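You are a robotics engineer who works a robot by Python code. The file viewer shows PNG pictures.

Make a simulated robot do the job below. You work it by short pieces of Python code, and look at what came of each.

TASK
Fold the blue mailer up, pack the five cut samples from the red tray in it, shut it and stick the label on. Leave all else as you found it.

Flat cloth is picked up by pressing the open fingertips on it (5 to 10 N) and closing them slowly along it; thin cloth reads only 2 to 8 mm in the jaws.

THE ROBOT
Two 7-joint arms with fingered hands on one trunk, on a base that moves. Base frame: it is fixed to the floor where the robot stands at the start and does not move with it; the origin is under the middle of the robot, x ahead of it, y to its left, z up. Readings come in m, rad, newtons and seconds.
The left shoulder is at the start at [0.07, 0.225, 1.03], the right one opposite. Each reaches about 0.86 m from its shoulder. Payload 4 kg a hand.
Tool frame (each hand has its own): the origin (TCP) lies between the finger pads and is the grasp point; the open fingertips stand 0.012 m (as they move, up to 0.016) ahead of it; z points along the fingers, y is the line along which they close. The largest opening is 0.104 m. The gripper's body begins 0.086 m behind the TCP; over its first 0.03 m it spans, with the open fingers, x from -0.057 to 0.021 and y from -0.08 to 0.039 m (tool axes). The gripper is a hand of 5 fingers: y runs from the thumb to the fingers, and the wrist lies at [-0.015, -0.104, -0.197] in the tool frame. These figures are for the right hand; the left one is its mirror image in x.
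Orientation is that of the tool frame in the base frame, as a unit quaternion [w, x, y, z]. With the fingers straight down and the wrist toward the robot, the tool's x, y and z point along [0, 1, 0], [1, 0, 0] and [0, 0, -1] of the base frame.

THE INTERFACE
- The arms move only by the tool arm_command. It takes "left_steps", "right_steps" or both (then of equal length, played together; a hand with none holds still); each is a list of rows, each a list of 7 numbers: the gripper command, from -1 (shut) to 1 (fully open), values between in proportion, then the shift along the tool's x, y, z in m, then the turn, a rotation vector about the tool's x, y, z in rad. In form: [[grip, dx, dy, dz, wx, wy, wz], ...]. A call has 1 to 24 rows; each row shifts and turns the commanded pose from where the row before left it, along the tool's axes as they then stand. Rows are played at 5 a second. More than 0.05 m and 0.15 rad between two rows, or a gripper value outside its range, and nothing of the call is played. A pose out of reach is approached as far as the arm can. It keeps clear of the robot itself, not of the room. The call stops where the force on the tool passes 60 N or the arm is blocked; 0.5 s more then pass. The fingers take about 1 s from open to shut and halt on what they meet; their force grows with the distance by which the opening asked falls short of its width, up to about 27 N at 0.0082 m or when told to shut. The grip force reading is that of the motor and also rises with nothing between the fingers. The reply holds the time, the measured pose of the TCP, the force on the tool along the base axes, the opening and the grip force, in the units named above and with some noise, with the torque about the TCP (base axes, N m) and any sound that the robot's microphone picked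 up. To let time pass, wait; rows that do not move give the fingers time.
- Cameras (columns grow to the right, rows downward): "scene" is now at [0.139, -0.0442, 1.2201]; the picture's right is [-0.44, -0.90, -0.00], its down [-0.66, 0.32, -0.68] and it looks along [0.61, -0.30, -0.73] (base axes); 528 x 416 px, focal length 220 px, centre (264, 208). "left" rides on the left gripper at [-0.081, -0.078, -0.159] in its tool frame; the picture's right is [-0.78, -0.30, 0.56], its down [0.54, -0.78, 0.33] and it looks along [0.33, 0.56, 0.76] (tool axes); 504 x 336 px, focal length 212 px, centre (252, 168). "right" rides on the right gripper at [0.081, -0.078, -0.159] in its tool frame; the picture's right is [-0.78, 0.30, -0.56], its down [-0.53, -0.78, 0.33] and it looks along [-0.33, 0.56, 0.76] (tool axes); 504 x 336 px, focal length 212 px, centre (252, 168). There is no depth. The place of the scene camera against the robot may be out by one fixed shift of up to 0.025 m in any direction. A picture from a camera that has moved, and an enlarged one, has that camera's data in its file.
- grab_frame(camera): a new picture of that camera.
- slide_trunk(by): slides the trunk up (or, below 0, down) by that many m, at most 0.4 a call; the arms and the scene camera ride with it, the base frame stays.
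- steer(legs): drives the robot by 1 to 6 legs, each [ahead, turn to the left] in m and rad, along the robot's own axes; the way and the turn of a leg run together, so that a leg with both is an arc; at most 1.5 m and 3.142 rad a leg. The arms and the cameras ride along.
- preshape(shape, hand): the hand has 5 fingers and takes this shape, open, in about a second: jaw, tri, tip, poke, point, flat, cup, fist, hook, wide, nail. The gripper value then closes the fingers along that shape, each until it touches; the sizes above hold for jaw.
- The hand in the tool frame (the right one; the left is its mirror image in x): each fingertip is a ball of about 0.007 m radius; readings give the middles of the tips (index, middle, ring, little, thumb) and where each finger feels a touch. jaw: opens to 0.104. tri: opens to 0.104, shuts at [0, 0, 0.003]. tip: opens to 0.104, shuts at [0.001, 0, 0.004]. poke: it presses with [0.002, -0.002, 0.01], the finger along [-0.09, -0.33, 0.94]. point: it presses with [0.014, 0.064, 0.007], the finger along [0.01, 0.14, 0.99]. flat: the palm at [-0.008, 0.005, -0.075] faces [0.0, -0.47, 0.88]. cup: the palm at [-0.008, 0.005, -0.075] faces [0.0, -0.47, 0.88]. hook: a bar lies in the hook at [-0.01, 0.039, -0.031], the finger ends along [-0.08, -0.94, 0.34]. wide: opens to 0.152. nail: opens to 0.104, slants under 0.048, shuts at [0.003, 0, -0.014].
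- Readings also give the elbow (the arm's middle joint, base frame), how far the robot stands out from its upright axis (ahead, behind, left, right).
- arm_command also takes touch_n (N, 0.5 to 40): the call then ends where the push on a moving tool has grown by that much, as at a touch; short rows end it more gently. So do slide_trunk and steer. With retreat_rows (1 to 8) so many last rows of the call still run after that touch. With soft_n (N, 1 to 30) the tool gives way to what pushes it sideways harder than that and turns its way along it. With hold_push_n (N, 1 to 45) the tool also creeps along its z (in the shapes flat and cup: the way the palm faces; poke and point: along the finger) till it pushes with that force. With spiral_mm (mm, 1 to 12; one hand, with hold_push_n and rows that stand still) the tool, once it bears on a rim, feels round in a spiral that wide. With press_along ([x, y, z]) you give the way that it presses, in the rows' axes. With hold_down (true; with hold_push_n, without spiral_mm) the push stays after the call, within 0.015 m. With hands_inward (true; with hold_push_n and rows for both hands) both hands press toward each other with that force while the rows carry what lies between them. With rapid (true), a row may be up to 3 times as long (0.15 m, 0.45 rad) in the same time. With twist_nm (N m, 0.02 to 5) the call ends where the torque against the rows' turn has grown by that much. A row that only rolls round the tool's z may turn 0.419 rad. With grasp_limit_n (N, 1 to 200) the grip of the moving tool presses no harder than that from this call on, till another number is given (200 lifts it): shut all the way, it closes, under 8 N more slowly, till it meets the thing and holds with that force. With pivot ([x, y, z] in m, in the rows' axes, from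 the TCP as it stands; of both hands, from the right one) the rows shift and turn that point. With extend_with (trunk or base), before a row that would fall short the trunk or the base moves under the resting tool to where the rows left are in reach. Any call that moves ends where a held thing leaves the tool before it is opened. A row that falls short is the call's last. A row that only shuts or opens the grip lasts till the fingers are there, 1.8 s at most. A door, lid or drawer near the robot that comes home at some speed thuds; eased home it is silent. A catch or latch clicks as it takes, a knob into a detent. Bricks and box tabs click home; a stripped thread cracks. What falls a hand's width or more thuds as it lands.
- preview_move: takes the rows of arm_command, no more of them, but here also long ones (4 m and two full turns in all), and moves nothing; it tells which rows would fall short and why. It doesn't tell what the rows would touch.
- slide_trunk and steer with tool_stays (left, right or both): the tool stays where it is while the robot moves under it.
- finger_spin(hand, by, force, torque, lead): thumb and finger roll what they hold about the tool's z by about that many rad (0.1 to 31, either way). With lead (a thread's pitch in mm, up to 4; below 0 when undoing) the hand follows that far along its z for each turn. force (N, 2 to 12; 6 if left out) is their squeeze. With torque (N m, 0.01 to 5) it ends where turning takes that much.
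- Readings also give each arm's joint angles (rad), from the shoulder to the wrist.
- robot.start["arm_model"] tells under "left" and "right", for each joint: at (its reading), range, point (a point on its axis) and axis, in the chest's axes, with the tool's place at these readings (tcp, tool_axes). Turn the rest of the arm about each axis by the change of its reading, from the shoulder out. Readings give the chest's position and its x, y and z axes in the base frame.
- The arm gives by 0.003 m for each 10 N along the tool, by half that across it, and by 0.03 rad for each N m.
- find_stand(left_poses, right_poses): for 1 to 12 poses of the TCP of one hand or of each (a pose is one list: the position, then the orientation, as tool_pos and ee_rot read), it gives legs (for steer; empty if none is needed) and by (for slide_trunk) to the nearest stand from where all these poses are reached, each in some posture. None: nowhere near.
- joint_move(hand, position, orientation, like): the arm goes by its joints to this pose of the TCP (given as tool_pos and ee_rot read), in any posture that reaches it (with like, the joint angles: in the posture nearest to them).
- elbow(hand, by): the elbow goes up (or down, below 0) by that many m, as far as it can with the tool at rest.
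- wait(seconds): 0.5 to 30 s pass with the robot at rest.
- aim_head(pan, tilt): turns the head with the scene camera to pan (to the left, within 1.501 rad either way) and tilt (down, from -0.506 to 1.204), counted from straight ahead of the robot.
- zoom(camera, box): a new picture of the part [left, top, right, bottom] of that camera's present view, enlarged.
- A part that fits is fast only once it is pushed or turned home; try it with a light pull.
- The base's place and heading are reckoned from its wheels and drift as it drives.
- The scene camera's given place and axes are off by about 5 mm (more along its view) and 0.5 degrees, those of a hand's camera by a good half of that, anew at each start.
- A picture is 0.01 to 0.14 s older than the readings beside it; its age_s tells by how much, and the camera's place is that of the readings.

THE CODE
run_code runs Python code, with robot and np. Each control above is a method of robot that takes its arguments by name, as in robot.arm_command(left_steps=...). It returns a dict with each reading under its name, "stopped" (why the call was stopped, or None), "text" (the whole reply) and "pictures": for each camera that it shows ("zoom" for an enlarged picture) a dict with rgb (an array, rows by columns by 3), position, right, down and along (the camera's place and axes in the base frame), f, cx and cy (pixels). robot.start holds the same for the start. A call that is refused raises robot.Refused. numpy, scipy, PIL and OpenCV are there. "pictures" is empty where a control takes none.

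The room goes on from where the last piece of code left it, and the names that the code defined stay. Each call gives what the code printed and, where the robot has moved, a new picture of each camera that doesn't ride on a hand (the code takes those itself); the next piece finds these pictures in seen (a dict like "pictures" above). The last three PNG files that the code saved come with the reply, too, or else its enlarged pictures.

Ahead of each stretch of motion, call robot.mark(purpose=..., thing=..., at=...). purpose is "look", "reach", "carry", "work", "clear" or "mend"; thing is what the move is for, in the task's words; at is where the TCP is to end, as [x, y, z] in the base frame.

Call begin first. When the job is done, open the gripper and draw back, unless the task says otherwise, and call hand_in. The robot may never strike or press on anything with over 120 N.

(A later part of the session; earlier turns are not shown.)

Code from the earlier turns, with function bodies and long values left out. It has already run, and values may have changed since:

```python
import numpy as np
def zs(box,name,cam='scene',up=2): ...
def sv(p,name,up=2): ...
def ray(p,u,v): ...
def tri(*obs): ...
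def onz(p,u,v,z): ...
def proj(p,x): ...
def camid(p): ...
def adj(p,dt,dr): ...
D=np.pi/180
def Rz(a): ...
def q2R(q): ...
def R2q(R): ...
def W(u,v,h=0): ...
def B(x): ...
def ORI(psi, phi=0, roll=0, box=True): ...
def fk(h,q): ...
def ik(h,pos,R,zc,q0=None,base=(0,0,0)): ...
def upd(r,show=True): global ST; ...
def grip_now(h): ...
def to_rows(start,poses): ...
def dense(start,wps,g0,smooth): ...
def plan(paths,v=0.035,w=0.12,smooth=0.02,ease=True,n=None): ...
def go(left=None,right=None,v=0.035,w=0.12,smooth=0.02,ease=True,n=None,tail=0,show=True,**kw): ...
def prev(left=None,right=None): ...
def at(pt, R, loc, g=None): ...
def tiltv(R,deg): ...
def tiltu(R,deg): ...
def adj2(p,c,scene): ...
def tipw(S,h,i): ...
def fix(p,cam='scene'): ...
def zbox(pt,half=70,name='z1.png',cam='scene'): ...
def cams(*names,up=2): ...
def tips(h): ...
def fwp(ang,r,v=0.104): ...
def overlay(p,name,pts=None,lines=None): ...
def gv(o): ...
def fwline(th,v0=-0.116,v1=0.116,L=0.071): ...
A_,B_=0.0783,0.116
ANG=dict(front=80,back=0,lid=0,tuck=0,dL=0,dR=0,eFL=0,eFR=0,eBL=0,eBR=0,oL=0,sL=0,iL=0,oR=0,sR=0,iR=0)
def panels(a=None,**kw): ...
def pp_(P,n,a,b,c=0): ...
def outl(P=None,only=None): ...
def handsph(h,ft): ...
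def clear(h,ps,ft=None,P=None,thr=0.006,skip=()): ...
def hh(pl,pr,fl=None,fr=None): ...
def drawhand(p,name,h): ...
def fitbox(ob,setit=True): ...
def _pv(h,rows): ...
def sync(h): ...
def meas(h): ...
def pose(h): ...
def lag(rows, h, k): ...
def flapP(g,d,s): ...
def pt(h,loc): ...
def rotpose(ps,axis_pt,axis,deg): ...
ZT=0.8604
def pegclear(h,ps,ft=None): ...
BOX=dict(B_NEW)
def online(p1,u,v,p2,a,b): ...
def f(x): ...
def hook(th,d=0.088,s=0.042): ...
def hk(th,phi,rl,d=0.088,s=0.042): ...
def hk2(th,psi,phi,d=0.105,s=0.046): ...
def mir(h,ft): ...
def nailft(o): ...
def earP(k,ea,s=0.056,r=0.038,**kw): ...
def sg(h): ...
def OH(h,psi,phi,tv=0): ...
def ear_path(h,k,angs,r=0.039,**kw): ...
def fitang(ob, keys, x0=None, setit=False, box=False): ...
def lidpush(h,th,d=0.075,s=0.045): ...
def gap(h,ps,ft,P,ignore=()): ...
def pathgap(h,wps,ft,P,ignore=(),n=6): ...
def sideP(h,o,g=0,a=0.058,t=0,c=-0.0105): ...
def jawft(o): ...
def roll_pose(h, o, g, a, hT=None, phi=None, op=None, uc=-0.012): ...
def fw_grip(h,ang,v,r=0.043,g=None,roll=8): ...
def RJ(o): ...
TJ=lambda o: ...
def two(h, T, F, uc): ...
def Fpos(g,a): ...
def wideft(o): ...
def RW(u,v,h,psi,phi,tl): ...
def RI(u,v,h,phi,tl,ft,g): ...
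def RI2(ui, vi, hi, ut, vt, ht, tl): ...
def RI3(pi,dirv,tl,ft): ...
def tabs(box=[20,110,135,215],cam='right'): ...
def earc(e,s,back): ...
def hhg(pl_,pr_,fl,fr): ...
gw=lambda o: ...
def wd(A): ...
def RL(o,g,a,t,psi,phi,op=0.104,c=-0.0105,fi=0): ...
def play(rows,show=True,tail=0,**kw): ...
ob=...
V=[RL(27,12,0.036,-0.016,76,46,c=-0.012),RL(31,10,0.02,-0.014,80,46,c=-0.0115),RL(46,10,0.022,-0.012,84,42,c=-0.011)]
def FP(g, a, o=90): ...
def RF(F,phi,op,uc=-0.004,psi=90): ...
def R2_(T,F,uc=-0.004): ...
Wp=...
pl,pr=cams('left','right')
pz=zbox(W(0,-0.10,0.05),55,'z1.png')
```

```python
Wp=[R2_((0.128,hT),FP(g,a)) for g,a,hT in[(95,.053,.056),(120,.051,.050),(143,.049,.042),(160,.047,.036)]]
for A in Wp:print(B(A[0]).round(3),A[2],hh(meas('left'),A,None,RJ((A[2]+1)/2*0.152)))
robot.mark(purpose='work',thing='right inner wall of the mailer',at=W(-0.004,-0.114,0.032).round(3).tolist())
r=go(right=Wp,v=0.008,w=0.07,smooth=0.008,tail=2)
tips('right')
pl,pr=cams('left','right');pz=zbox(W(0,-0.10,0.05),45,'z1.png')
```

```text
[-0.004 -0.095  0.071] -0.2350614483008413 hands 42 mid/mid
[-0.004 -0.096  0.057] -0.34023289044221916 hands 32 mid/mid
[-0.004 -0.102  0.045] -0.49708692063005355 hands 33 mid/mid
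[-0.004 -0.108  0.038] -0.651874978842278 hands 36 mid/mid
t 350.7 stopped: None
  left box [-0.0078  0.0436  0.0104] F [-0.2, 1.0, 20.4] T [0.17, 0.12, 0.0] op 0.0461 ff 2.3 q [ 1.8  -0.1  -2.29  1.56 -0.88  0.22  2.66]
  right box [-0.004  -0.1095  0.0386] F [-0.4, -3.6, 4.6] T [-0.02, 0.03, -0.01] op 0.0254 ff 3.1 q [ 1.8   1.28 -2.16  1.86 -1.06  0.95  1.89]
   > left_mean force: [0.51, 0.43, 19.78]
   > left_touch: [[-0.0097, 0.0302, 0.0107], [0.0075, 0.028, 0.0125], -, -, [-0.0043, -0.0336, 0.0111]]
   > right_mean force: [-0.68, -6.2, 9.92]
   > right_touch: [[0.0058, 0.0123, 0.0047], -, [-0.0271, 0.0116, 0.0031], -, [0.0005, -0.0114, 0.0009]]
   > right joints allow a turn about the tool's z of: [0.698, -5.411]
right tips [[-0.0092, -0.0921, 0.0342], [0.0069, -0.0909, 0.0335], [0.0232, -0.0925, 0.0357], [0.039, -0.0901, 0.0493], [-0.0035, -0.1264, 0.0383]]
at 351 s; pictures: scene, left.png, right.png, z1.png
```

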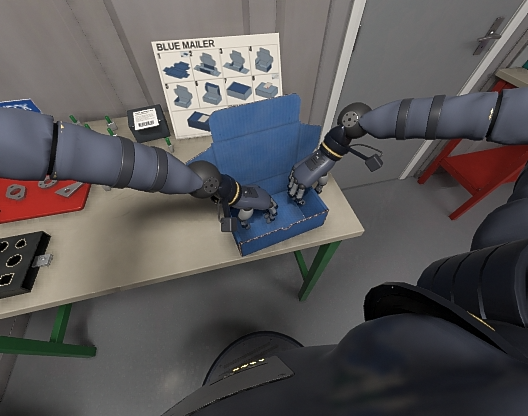

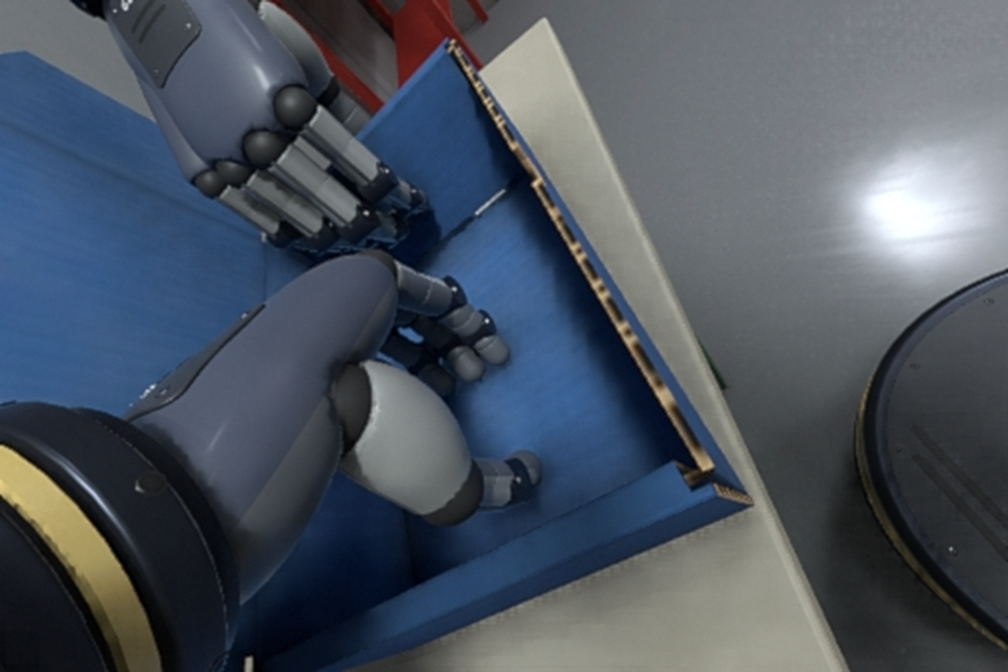

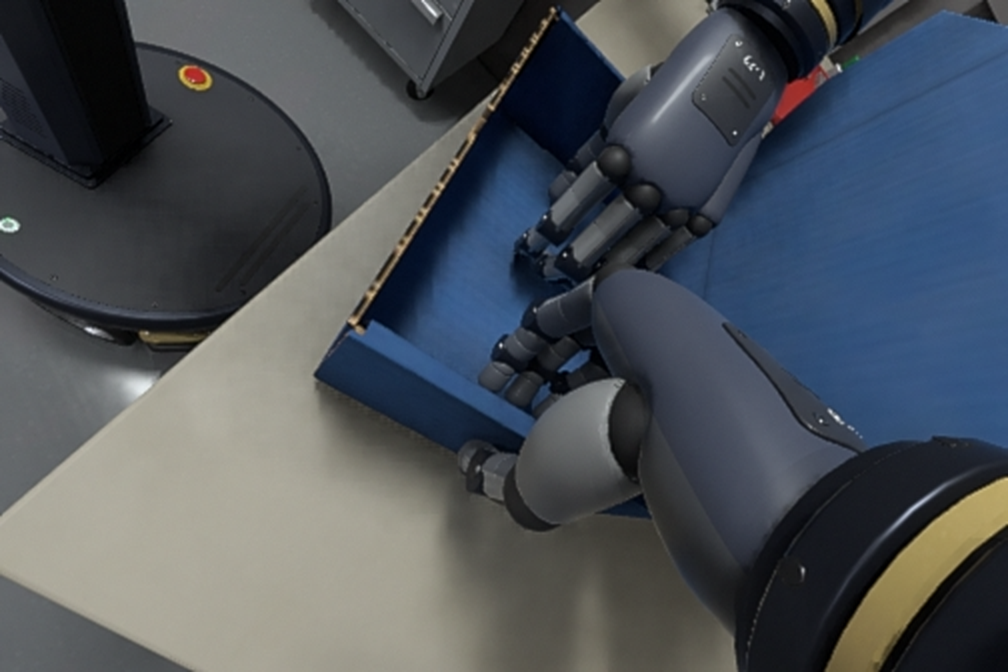

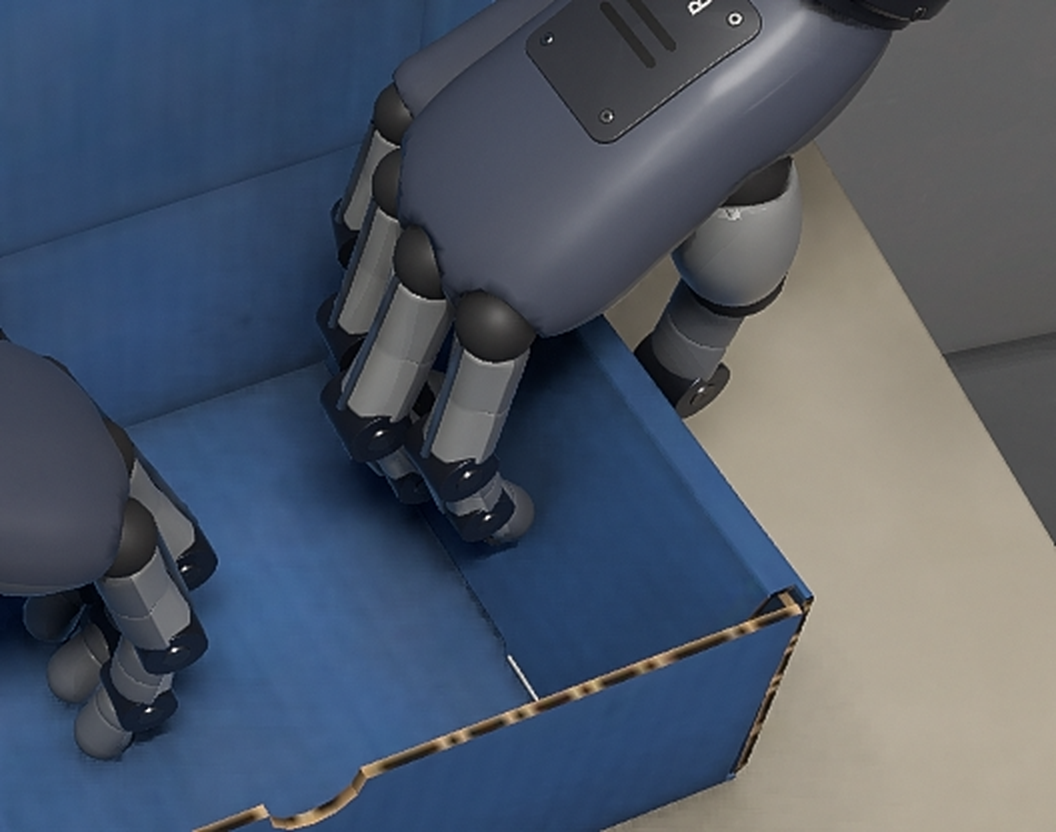

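```python
Wp=[R2_((0.1265,0.034),(0.099,0.032)),R2_((0.1265,0.031),(0.103,0.030))]
Wp[-1]=(Wp[-1][0],Wp[-1][1],-1)
r=go(right=Wp,n=5,ease=False,tail=3,grasp_limit_n=12)
tips('right')
tabs([190,50,290,140],'left');pz=zbox(W(-0.05,-0.11,0.04),22,'z2.png')
```

```text
t 352.7 stopped: None
  left box [-0.0078  0.0443  0.0104] F [0.6, 0.3, 20.8] T [0.14, 0.13, 0.03] op 0.0456 ff 1.4 q [ 1.8  -0.1  -2.29  1.56 -0.88  0.22  2.66]
  right box [-0.0044 -0.1124  0.0373] F [-0.4, 3.3, 5.8] T [0.06, -0.03, 0.11] op 0.024 ff 12.4 q [ 1.76  1.3  -2.14  1.82 -0.98  0.96  1.78]
   > left_mean force: [0.36, 0.07, 19.9]
   > left_touch: [[-0.0108, 0.0315, 0.0119], [0.007, 0.0274, 0.0124], -, -, [-0.0042, -0.0333, 0.0111]]
   > right_mean force: [0.08, 3.35, 5.33]
   > right_touch: [[0.0066, 0.0127, 0.0046], [-0.011, 0.0129, 0.0052], [-0.0273, 0.0119, 0.0022], -, [0.0002, -0.0091, 0.0005]]
   > right joints allow a turn about the tool's z of: [0.698, -5.236]
right tips [[-0.0098, -0.0948, 0.0338], [0.0062, -0.0945, 0.0339], [0.0224, -0.0954, 0.0368], [0.0382, -0.0958, 0.048], [-0.0042, -0.1262, 0.0365]]
at 353 s; pictures: scene, z1.png, z2.png
```

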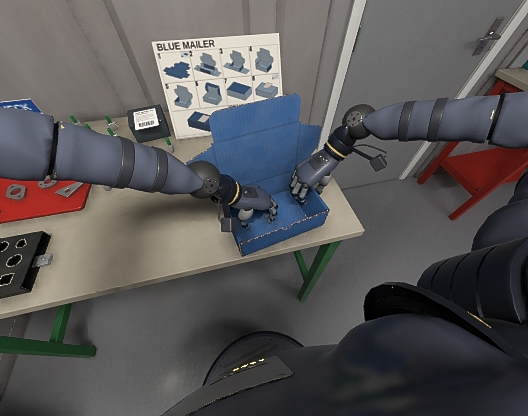

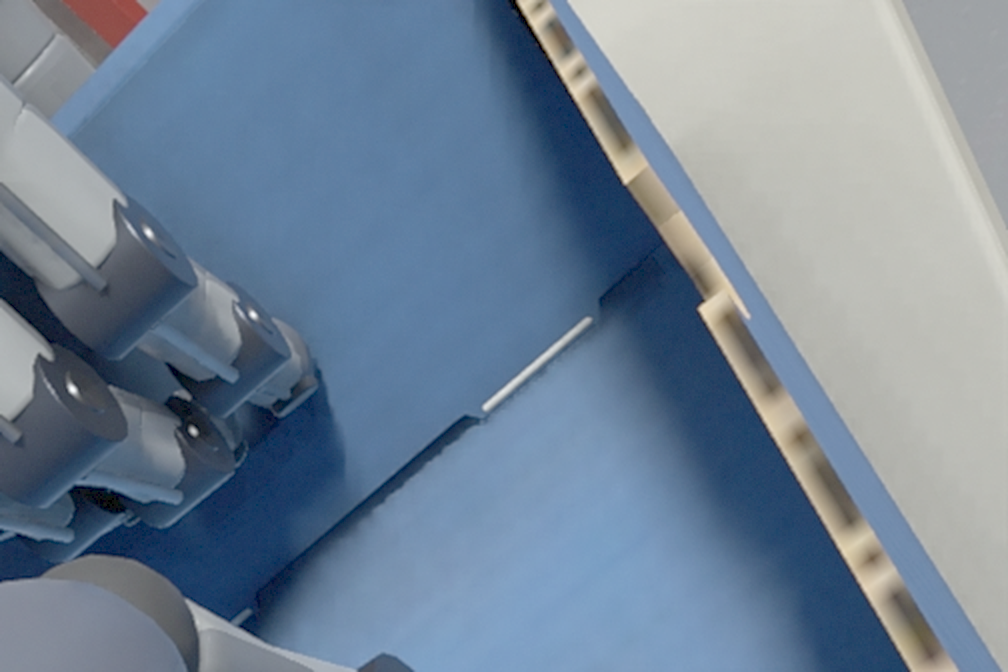

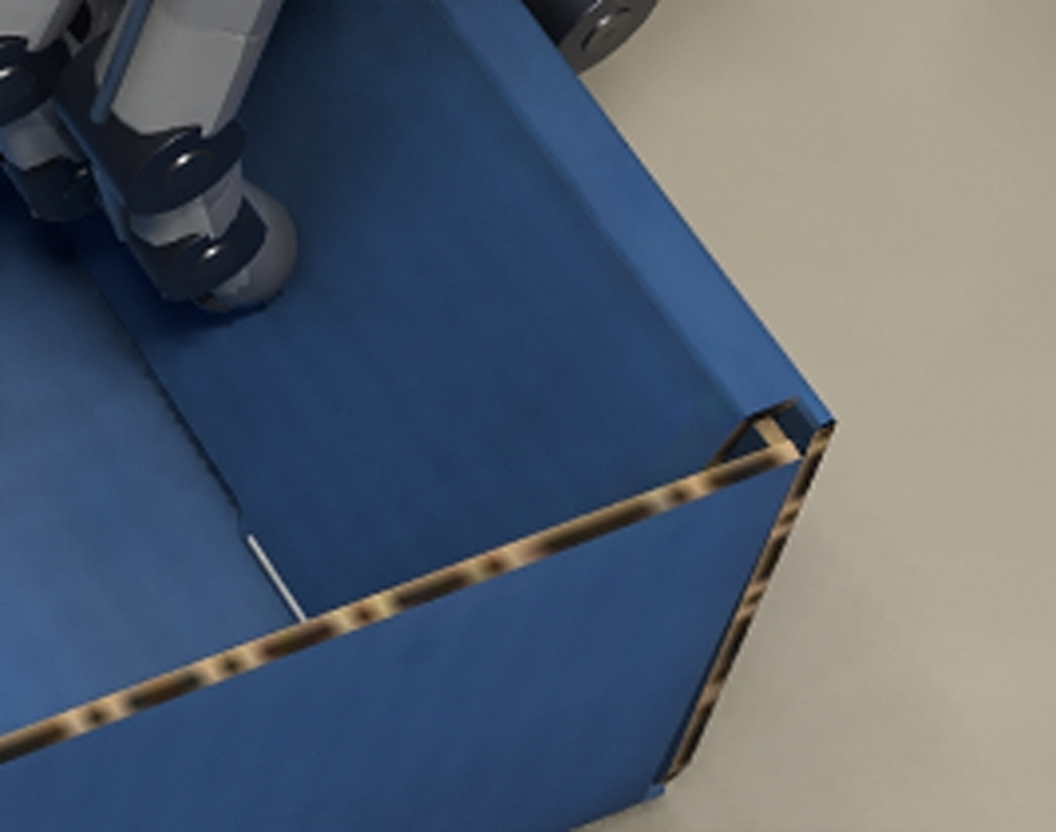

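```python
R0_=pose('right');print(B(R0_[0]))
r=go(right=[(W(-0.004,-0.1140,0.040),R0_[1],-1)],n=4,ease=False,tail=3,grasp_limit_n=20)
tips('right')
tabs([190,50,290,140],'left');pz=zbox(W(-0.05,-0.11,0.04),22,'z2.png')
```

```text
[-0.004      -0.1146012   0.03399684]
t 354.6 stopped: None
  left box [-0.0081  0.0439  0.0108] F [0.1, 0.2, 20.4] T [0.23, 0.1, -0.01] op 0.0456 ff 2.0 q [ 1.8  -0.1  -2.29  1.56 -0.88  0.22  2.66]
  right box [-0.0032 -0.1159  0.0388] F [0.1, -4.0, -0.7] T [0.01, -0.03, -0.03] op 0.0099 ff 20.1 q [ 1.77  1.31 -2.14  1.82 -0.98  0.96  1.78]
   > left_mean force: [-0.5, 1.95, 21.07]
   > left_touch: [[-0.0099, 0.0298, 0.0112], [0.0072, 0.0268, 0.0122], -, -, [-0.0033, -0.0341, 0.0105]]
   > right_mean force: [0.41, -3.72, -0.12]
   > right_touch: [[0.0061, 0.0052, 0.0031], [-0.0109, 0.0049, 0.0039], -, [-0.0424, 0.0053, -0.0126], [-0.0004, -0.0037, 0.0006]]
   > right joints allow a turn about the tool's z of: [0.698, -5.236]
right tips [[-0.0093, -0.1058, 0.0355], [0.0074, -0.1052, 0.0348], [0.0242, -0.1039, 0.0394], [0.0388, -0.1046, 0.0504], [-0.0037, -0.1257, 0.0373]]
at 355 s; pictures: scene, z1.png, z2.png
```

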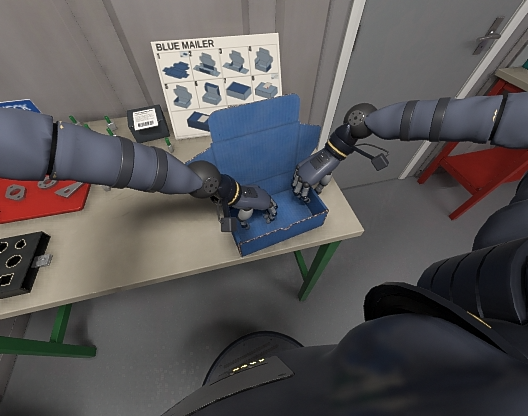

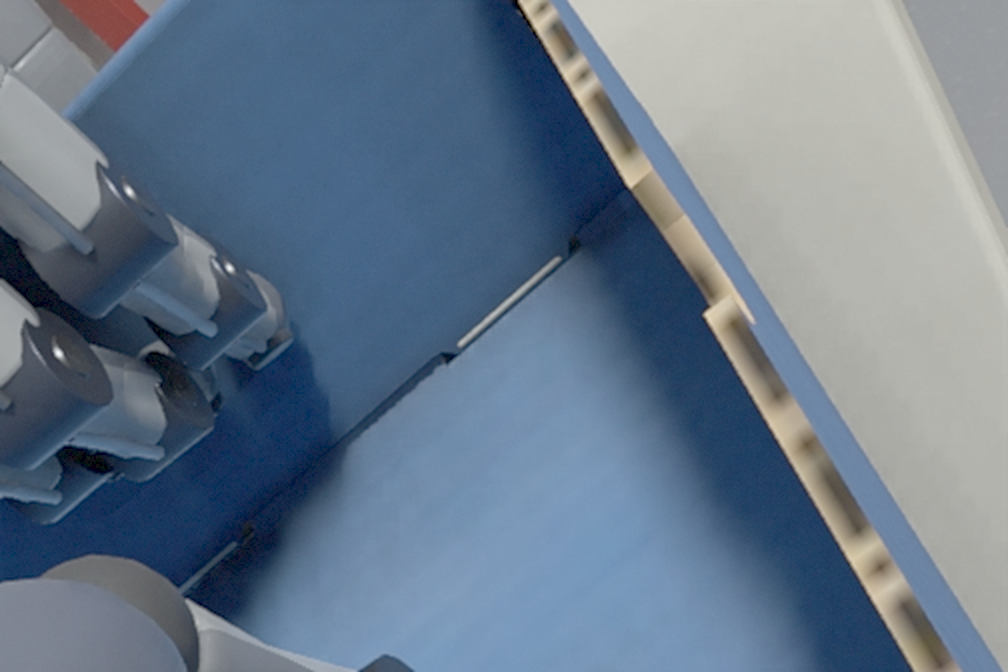

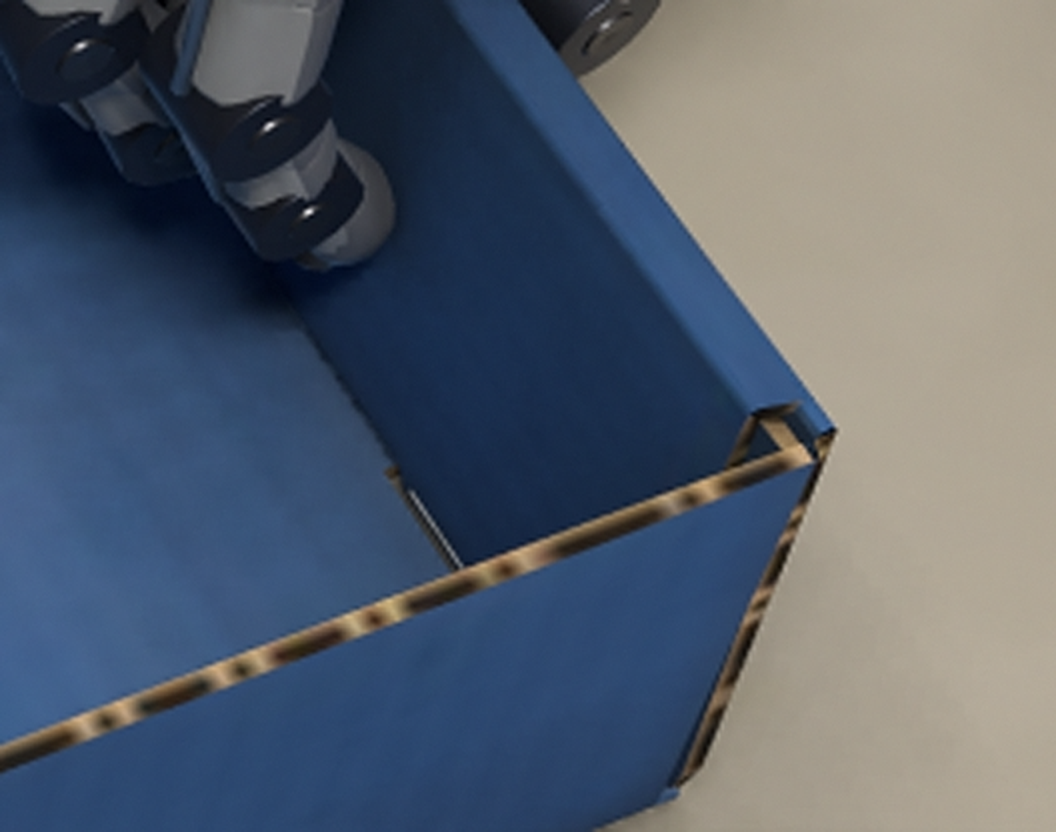

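```python
r=go(right=[(W(-0.004,-0.1150,0.030),R0_[1],-1)],n=5,ease=False,tail=2,grasp_limit_n=7)
tips('right')
tabs([190,50,290,140],'left');pz=zbox(W(-0.05,-0.11,0.04),22,'z2.png')
```

```text
t 356.1 stopped: None
  left box [-0.0082  0.0443  0.0109] F [-0.1, 1.1, 20.0] T [0.14, 0.12, 0.02] op 0.0455 ff 1.6 q [ 1.8  -0.1  -2.29  1.56 -0.88  0.22  2.66]
  right box [-0.0042 -0.114   0.0334] F [-0.5, -2.3, 6.8] T [-0.02, -0.01, 0.02] op 0.0096 ff 6.8 q [ 1.75  1.3  -2.14  1.81 -0.97  0.95  1.77]
   > left_mean force: [0.25, 0.64, 20.32]
   > left_touch: [[-0.0102, 0.0295, 0.0116], [0.0069, 0.0279, 0.0118], -, -, [-0.0036, -0.0338, 0.0111]]
   > right_mean force: [0.09, -2.34, 7.0]
   > right_touch: [[0.0061, 0.0034, 0.0022], [-0.011, 0.0043, 0.0032], -, [-0.042, 0.0041, -0.0117], [-0.0005, -0.0064, 0.0017]]
   > right joints allow a turn about the tool's z of: [0.698, -5.236]
   > heard: click, click
right tips [[-0.0101, -0.1054, 0.0304], [0.0068, -0.1038, 0.0302], [0.0231, -0.1027, 0.0326], [0.0377, -0.105, 0.0454], [-0.0041, -0.1256, 0.0307]]
at 356 s; pictures: scene, z1.png, z2.png
```

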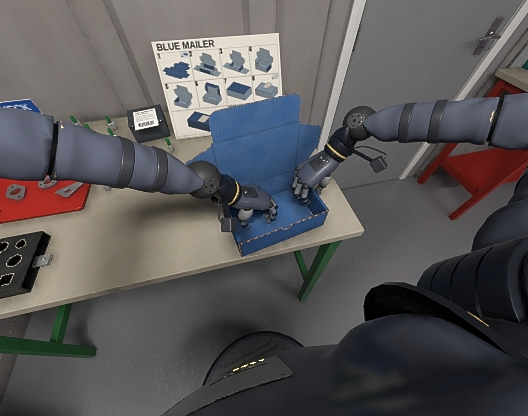

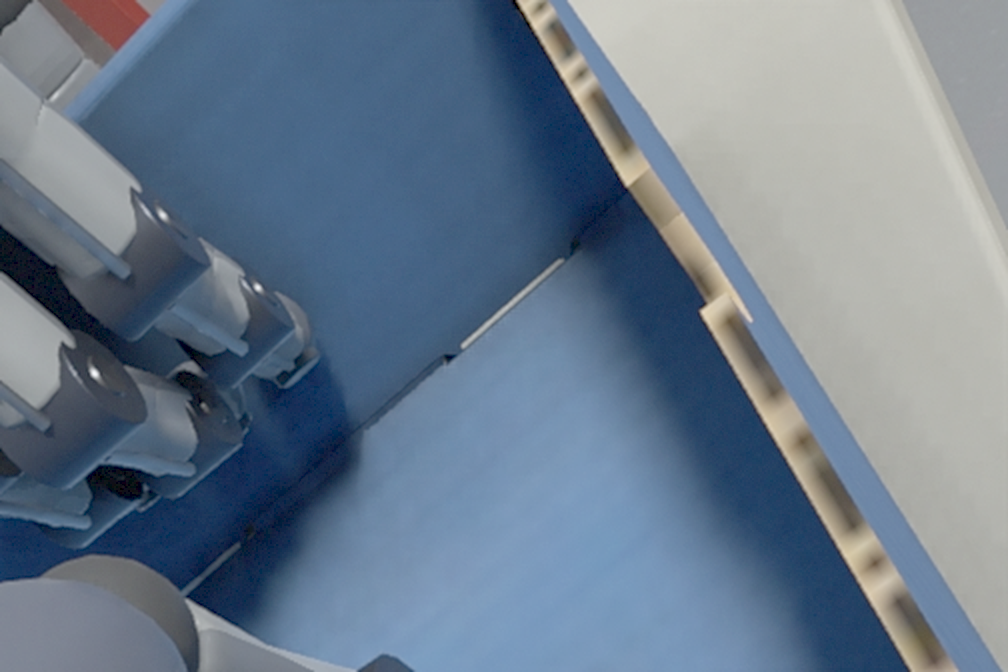

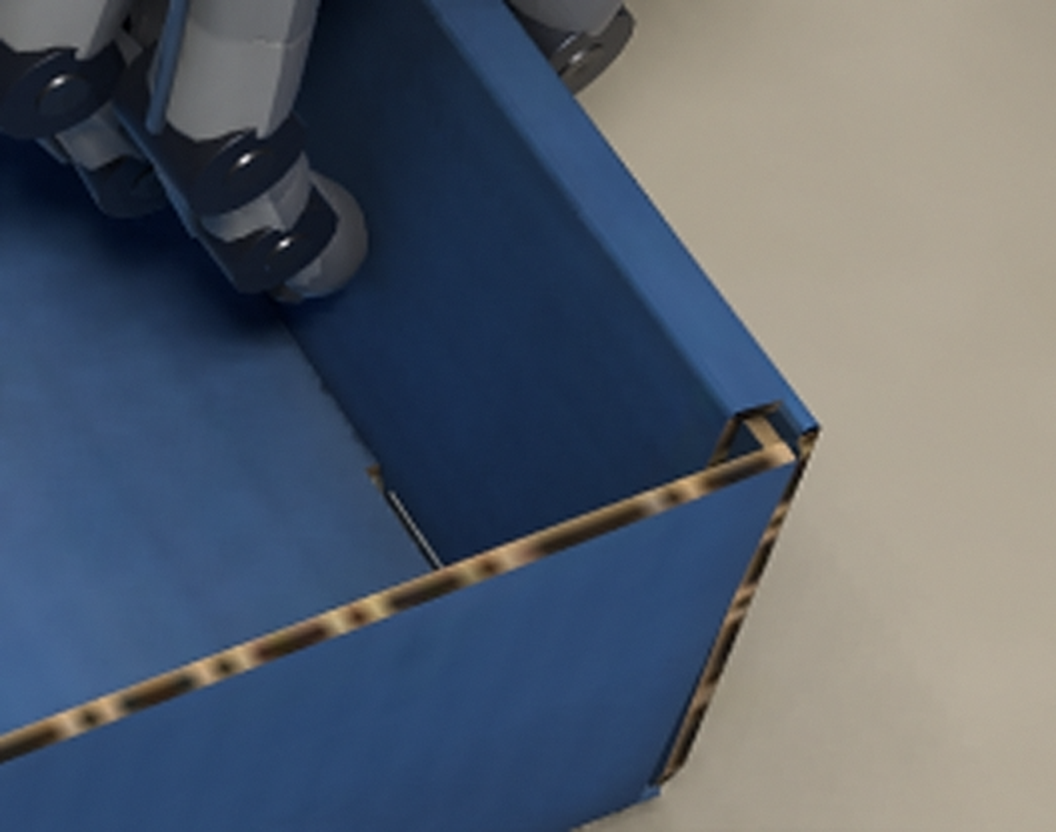

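```python
ANG.update(oR=90,sR=90,iR=90,eBR=90,eFR=90,front=90,back=88)
robot.mark(purpose='look',thing='cut samples in the red tray',at=meas('left')[0].round(3).tolist())
r=upd(robot.aim_head(pan=0.30,tilt=0.70),False)
ps,=cams('scene')
pz=zbox([0.78,0.42,ZT],60,'z1.png')
```

```text
at 358 s; pictures: scene, scene.png, z1.png
```

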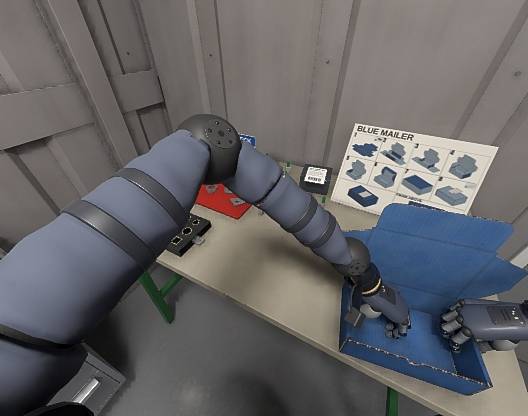

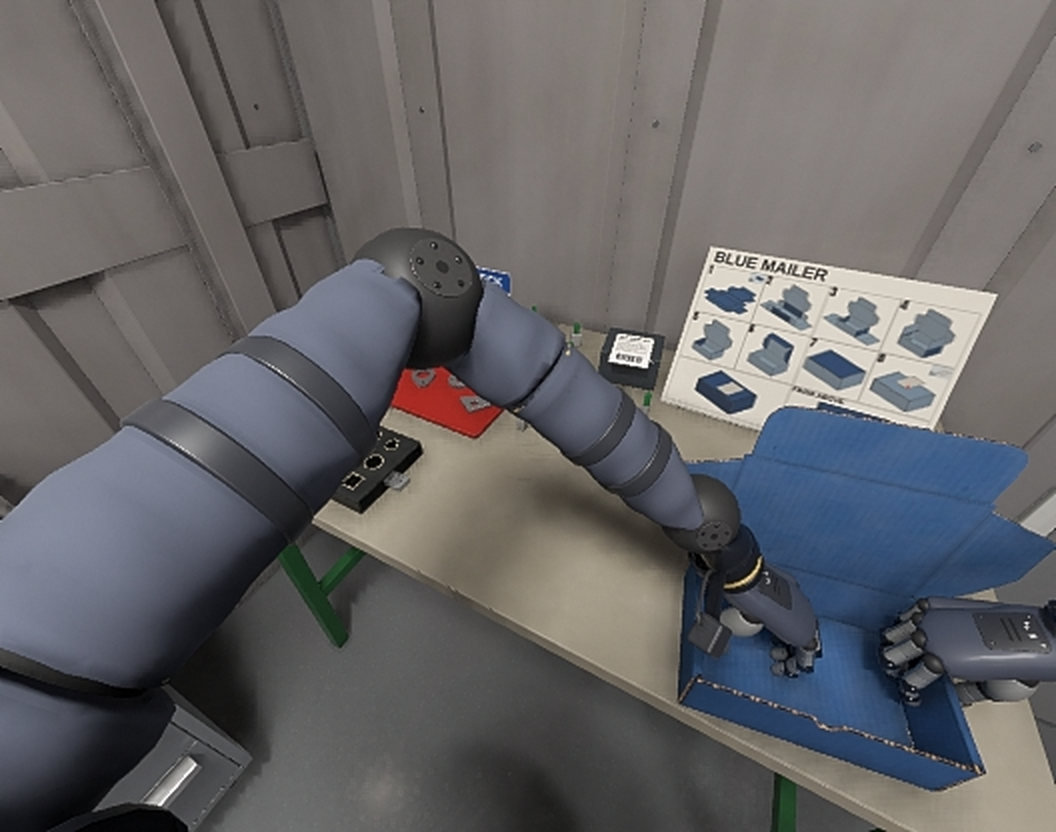

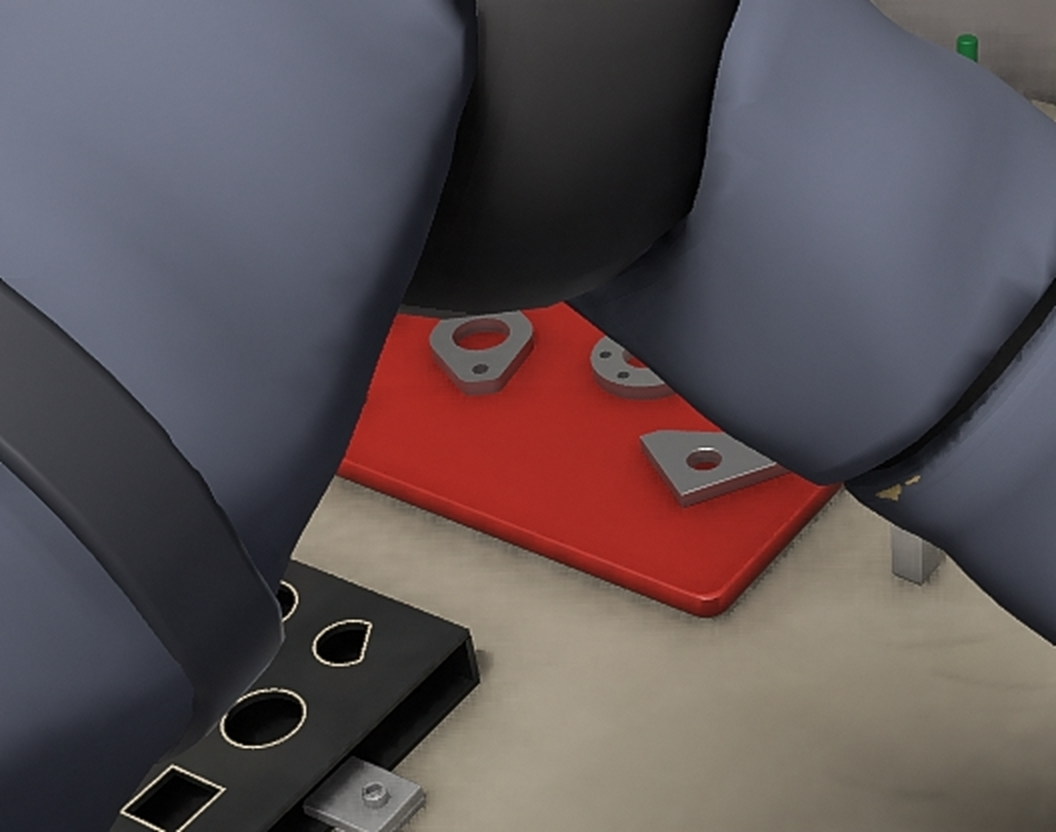

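```python
print(sync('left'),sync('right'))
newo=np.array([0.61,-0.16,BOX['o'][2]]);newa=-10*D
Rm=meas('right');dR=Rz(newa-BOX['a'])
Rt=(newo+dR@(Rm[0]-BOX['o']),dR@Rm[1],-1)
Rpath=[(Rm[0]+[0,0,-0.0005],Rm[1],-1),Rt]
Lpath=[(W(-0.01,0.046,0.07),OH('left',-90,3),gv(0.045)),(W(-0.016,0.06,0.125),OH('left',-85,12),gv(0.05)),(np.array([0.44,0.05,1.02]),ORI(-45,22,box=False),gv(0.07)),(np.array([0.50,0.26,1.03]),ORI(0,22,box=False),gv(0.09))]
P=panels();print(pathgap('left',[meas('left')]+Lpath,jawft(0.05),P))
prev(left=Lpath,right=Rpath)
for k,(u,v) in dict(s1=(705,462),s2=(635,362),s3=(482,338),corner=(712,598)).items():print(k,onz(pz,u/2,v/2,ZT+0.016).round(3))
```

```text
(array([ 0.0004,  0.0019, -0.0104]), array([ 0.005, -0.007, -0.   ]), np.float64(1.0)) (array([ 0.0003, -0.0001, -0.0027]), array([0.   , 0.005, 0.004]), np.float64(1.0))
[(0, 'base/mid'), (9, 'iL/thumb'), (32, 'dL/lit'), (72, 'dL/mid')]
every row is in reach
left fingertips at the last pose, as now bent (base frame): [[0.528, 0.254, 1.037], [0.528, 0.271, 1.038], [0.527, 0.287, 1.041], [0.525, 0.302, 1.053], [0.473, 0.26, 1.017]]
right fingertips at the last pose, as now bent (base frame): [[0.582, -0.262, 0.891], [0.599, -0.264, 0.893], [0.615, -0.265, 0.895], [0.629, -0.27, 0.908], [0.584, -0.283, 0.893]]
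s1 [0.757 0.323 0.876]
s2 [0.819 0.385 0.876]
s3 [0.815 0.464 0.876]
corner [0.674 0.285 0.876]
at 358 s; pictures: scene
```

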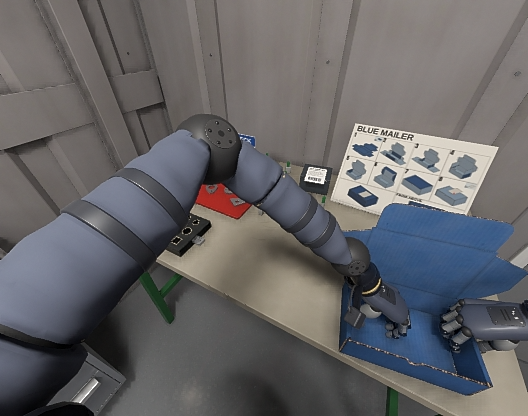

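```python
robot.mark(purpose='carry',thing='folded mailer, in from the table edge',at=Rt[0].round(3).tolist())
rl=plan({'left':Lpath},v=0.03,w=0.11,smooth=0.02)['left'];rr=plan({'right':Rpath},v=0.02,w=0.1,smooth=0.004)['right']
rows=lag({'left':rl,'right':rr},'right',7);print(len(rl),len(rr))
r=play(rows,tail=1)
BOX['o']=newo.copy();BOX['a']=newa
tips('right')
pl,ps=cams('left','scene');pz=zbox([0.78,0.48,ZT],55,'z1.png')
```

```text
20 10
t 362.5 stopped: None
  left box [0.0639 0.4671 0.1673] F [-0.8, -1.0, -0.9] T [0.0, 0.04, -0.04] op 0.0864 ff 0.0 q [ 2.    1.28 -2.18  2.42  0.44 -1.06  1.52]
  right box [ 0.1609 -0.0636  0.0325] F [-0.1, 0.2, -0.1] T [0.01, 0.01, -0.01] op 0.0106 ff 7.4 q [ 1.62  0.83 -2.02  1.24 -0.75  0.95  1.79]
   > right_touch: [[0.0066, 0.0052, 0.0033], [-0.0119, 0.0052, 0.0028], -, -, [-0.001, -0.0049, 0.0025]]
   > left joints allow a turn about the tool's z of: [0.698, -1.571]
   > right joints allow a turn about the tool's z of: [0.698, -5.236]
right tips [[-0.0108, -0.1051, 0.0286], [0.0061, -0.1053, 0.0301], [0.0224, -0.1037, 0.0317], [0.0373, -0.1035, 0.0443], [-0.0048, -0.1264, 0.0307]]
at 363 s; pictures: scene, left.png, scene.png, z1.png
```

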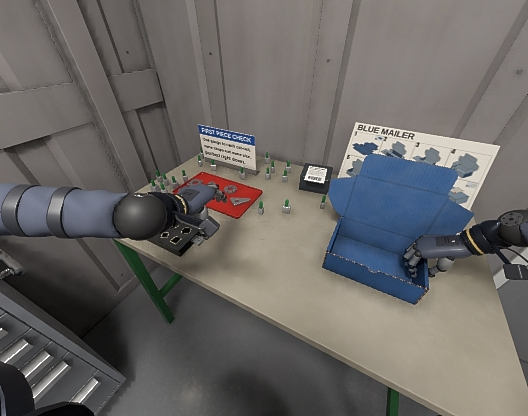

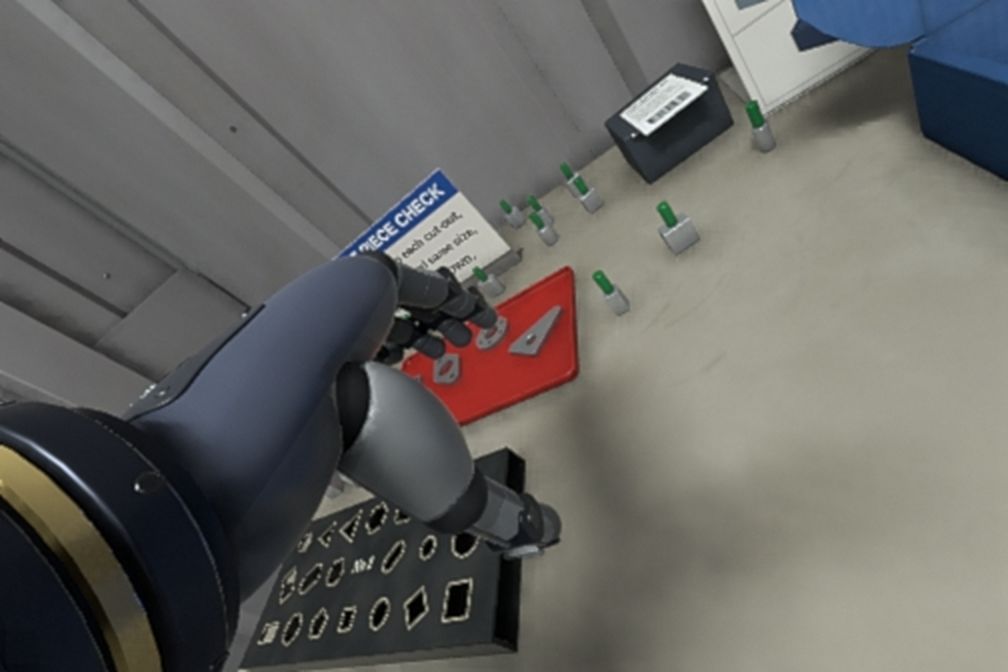

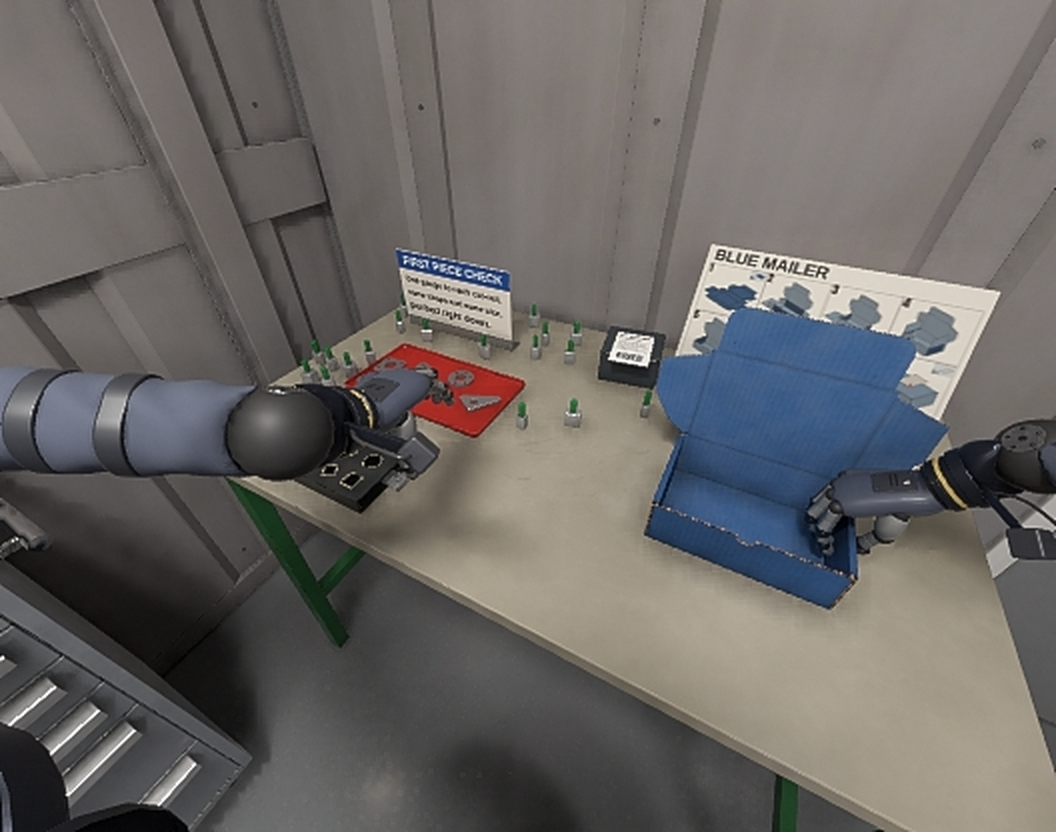

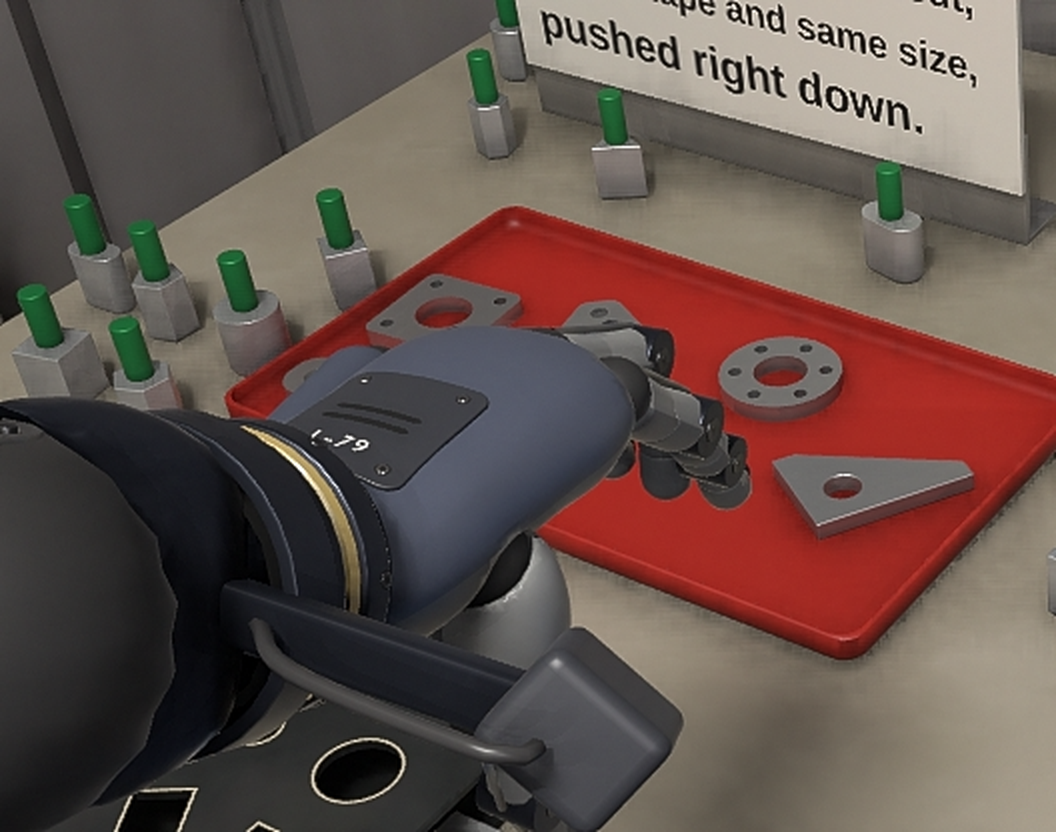

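```python
pT_s=pz;pT_l=zbox([0.78,0.42,ZT],70,'z3.png','left')
pL_s=zbox([0.97,0.06,ZT+0.05],26,'z1.png');pL_l=zbox([0.97,0.06,ZT+0.05],45,'z2.png','left')
```

```text
at 363 s; pictures: z3.png, z1.png, z2.png
```

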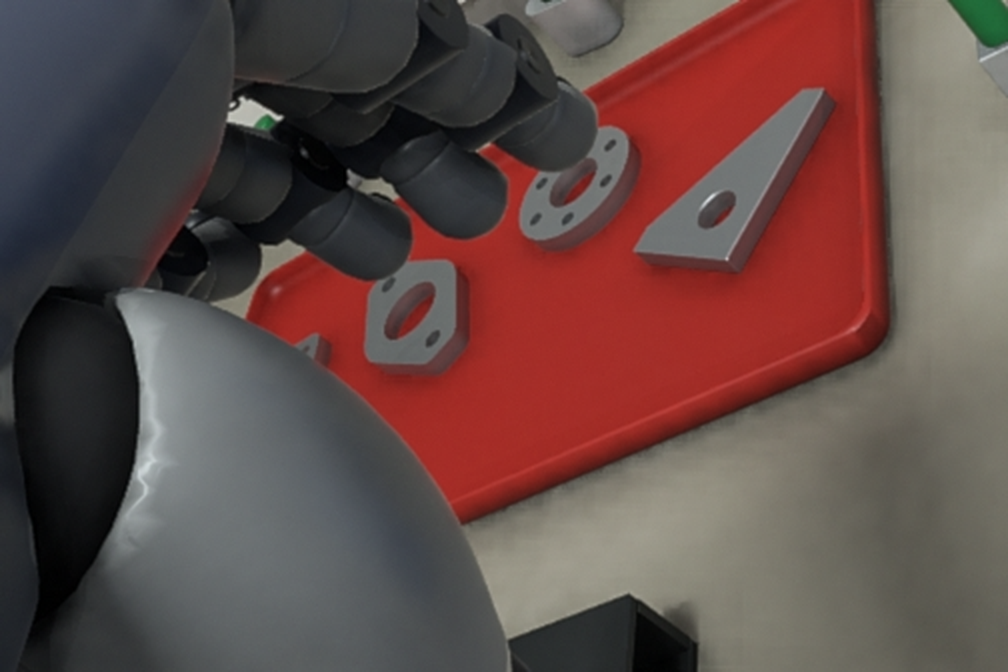

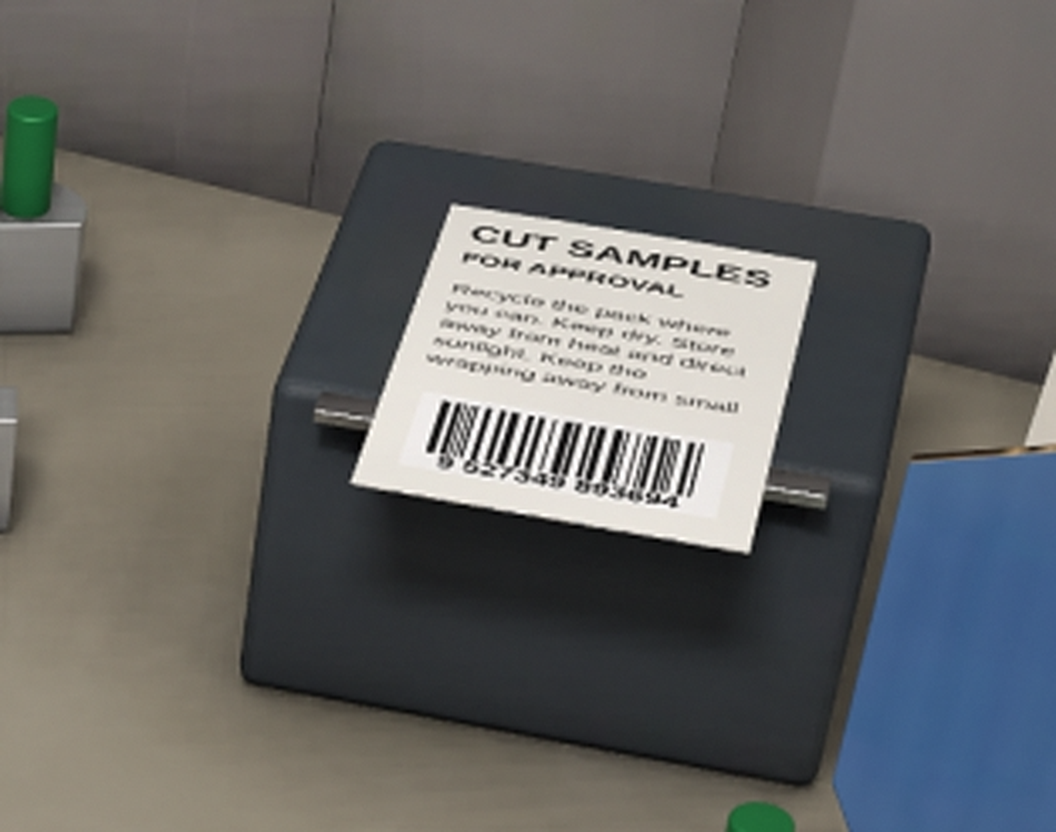

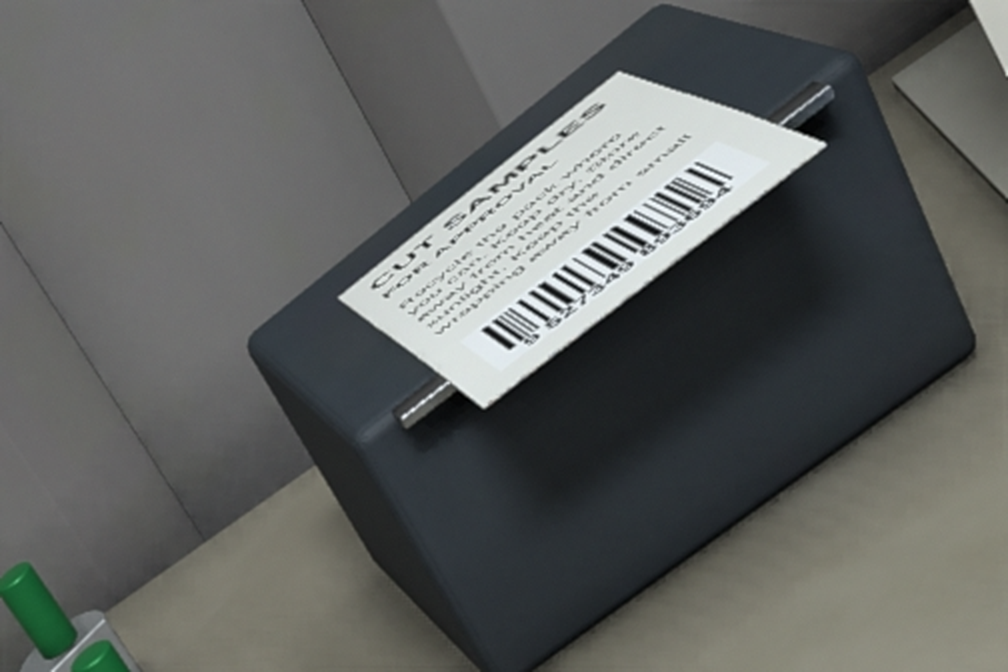

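```python
def T2(pa,a,pb,b):
    x,e=tri((pa,a[0]/2,a[1]/2),(pb,b[0]/2,b[1]/2));return x,e
LB={}
for k,a,b in[('BL',(451,206),(338,298)),('BR',(817,262),(617,72)),('FR',(750,553),(827,144)),('FL',(351,483),(485,409)),('barL',(316,412),(400,418)),('barR',(828,496),(830,90)),('botR',(815,782),(976,348))]:
    x,e=T2(pL_s,a,pL_l,b);LB[k]=x;print(k,x,e,round(x[2]-ZT,4))
print([np.linalg.norm(LB[a]-LB[b]).round(4) for a,b in(('BL','BR'),('FL','FR'),('BL','FL'),('BR','FR'))],np.arctan2(*(LB['BL']+LB['BR']-LB['FL']-LB['FR'])[1::-1])/D)
for k,a,b in[('tri hole',(841,486),(715,208)),('round hole',(781,371),(574,180)),('tri c1',(817,526),(729,262)),('tri c2',(772,460),(636,251))]:
    x,e=T2(pT_s,a,pT_l,b);print(k,x,e,round(x[2]-ZT,4))
for k,a in dict(sq=(444,311),s5=(310,375),cFL=(228,400),cBL=(512,208),cFR=(850,640)).items():print(k,onz(pT_s,a[0]/2,a[1]/2,ZT+0.012).round(3))
```

```text
BL [1.0022 0.084  0.9364] [0.0029 0.0029] 0.076
BR [1.001  0.0084 0.9365] [0.0028 0.0028] 0.0761
FR [0.8858 0.0113 0.9364] [0.0027 0.0027] 0.076
FL [0.889  0.0869 0.9355] [0.0029 0.0029] 0.0751
barL [0.9132 0.0979 0.9358] [0.0025 0.0025] 0.0754
barR [ 0.9126 -0.0013  0.9347] [0.0031 0.0031] 0.0743
botR [ 0.9213 -0.0108  0.8627] [0.0028 0.0028] 0.0023
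[np.float64(0.0756), np.float64(0.0757), np.float64(0.1132), np.float64(0.1152)] -1.4546590050079093
tri hole [0.7572 0.3217 0.8757] [0.0027 0.0027] 0.0153
round hole [0.8364 0.3836 0.8679] [0.0028 0.0028] 0.0075
tri c1 [0.7365 0.3239 0.8699] [0.0029 0.0029] 0.0095
tri c2 [0.7797 0.3629 0.8635] [0.0032 0.0032] 0.0031
sq [0.83  0.551 0.872]
s5 [0.767 0.58  0.872]
cFL [0.74  0.603 0.872]
cBL [0.921 0.568 0.872]
cFR [0.677 0.287 0.872]
at 363 s; pictures: none, as the robot has not moved
```

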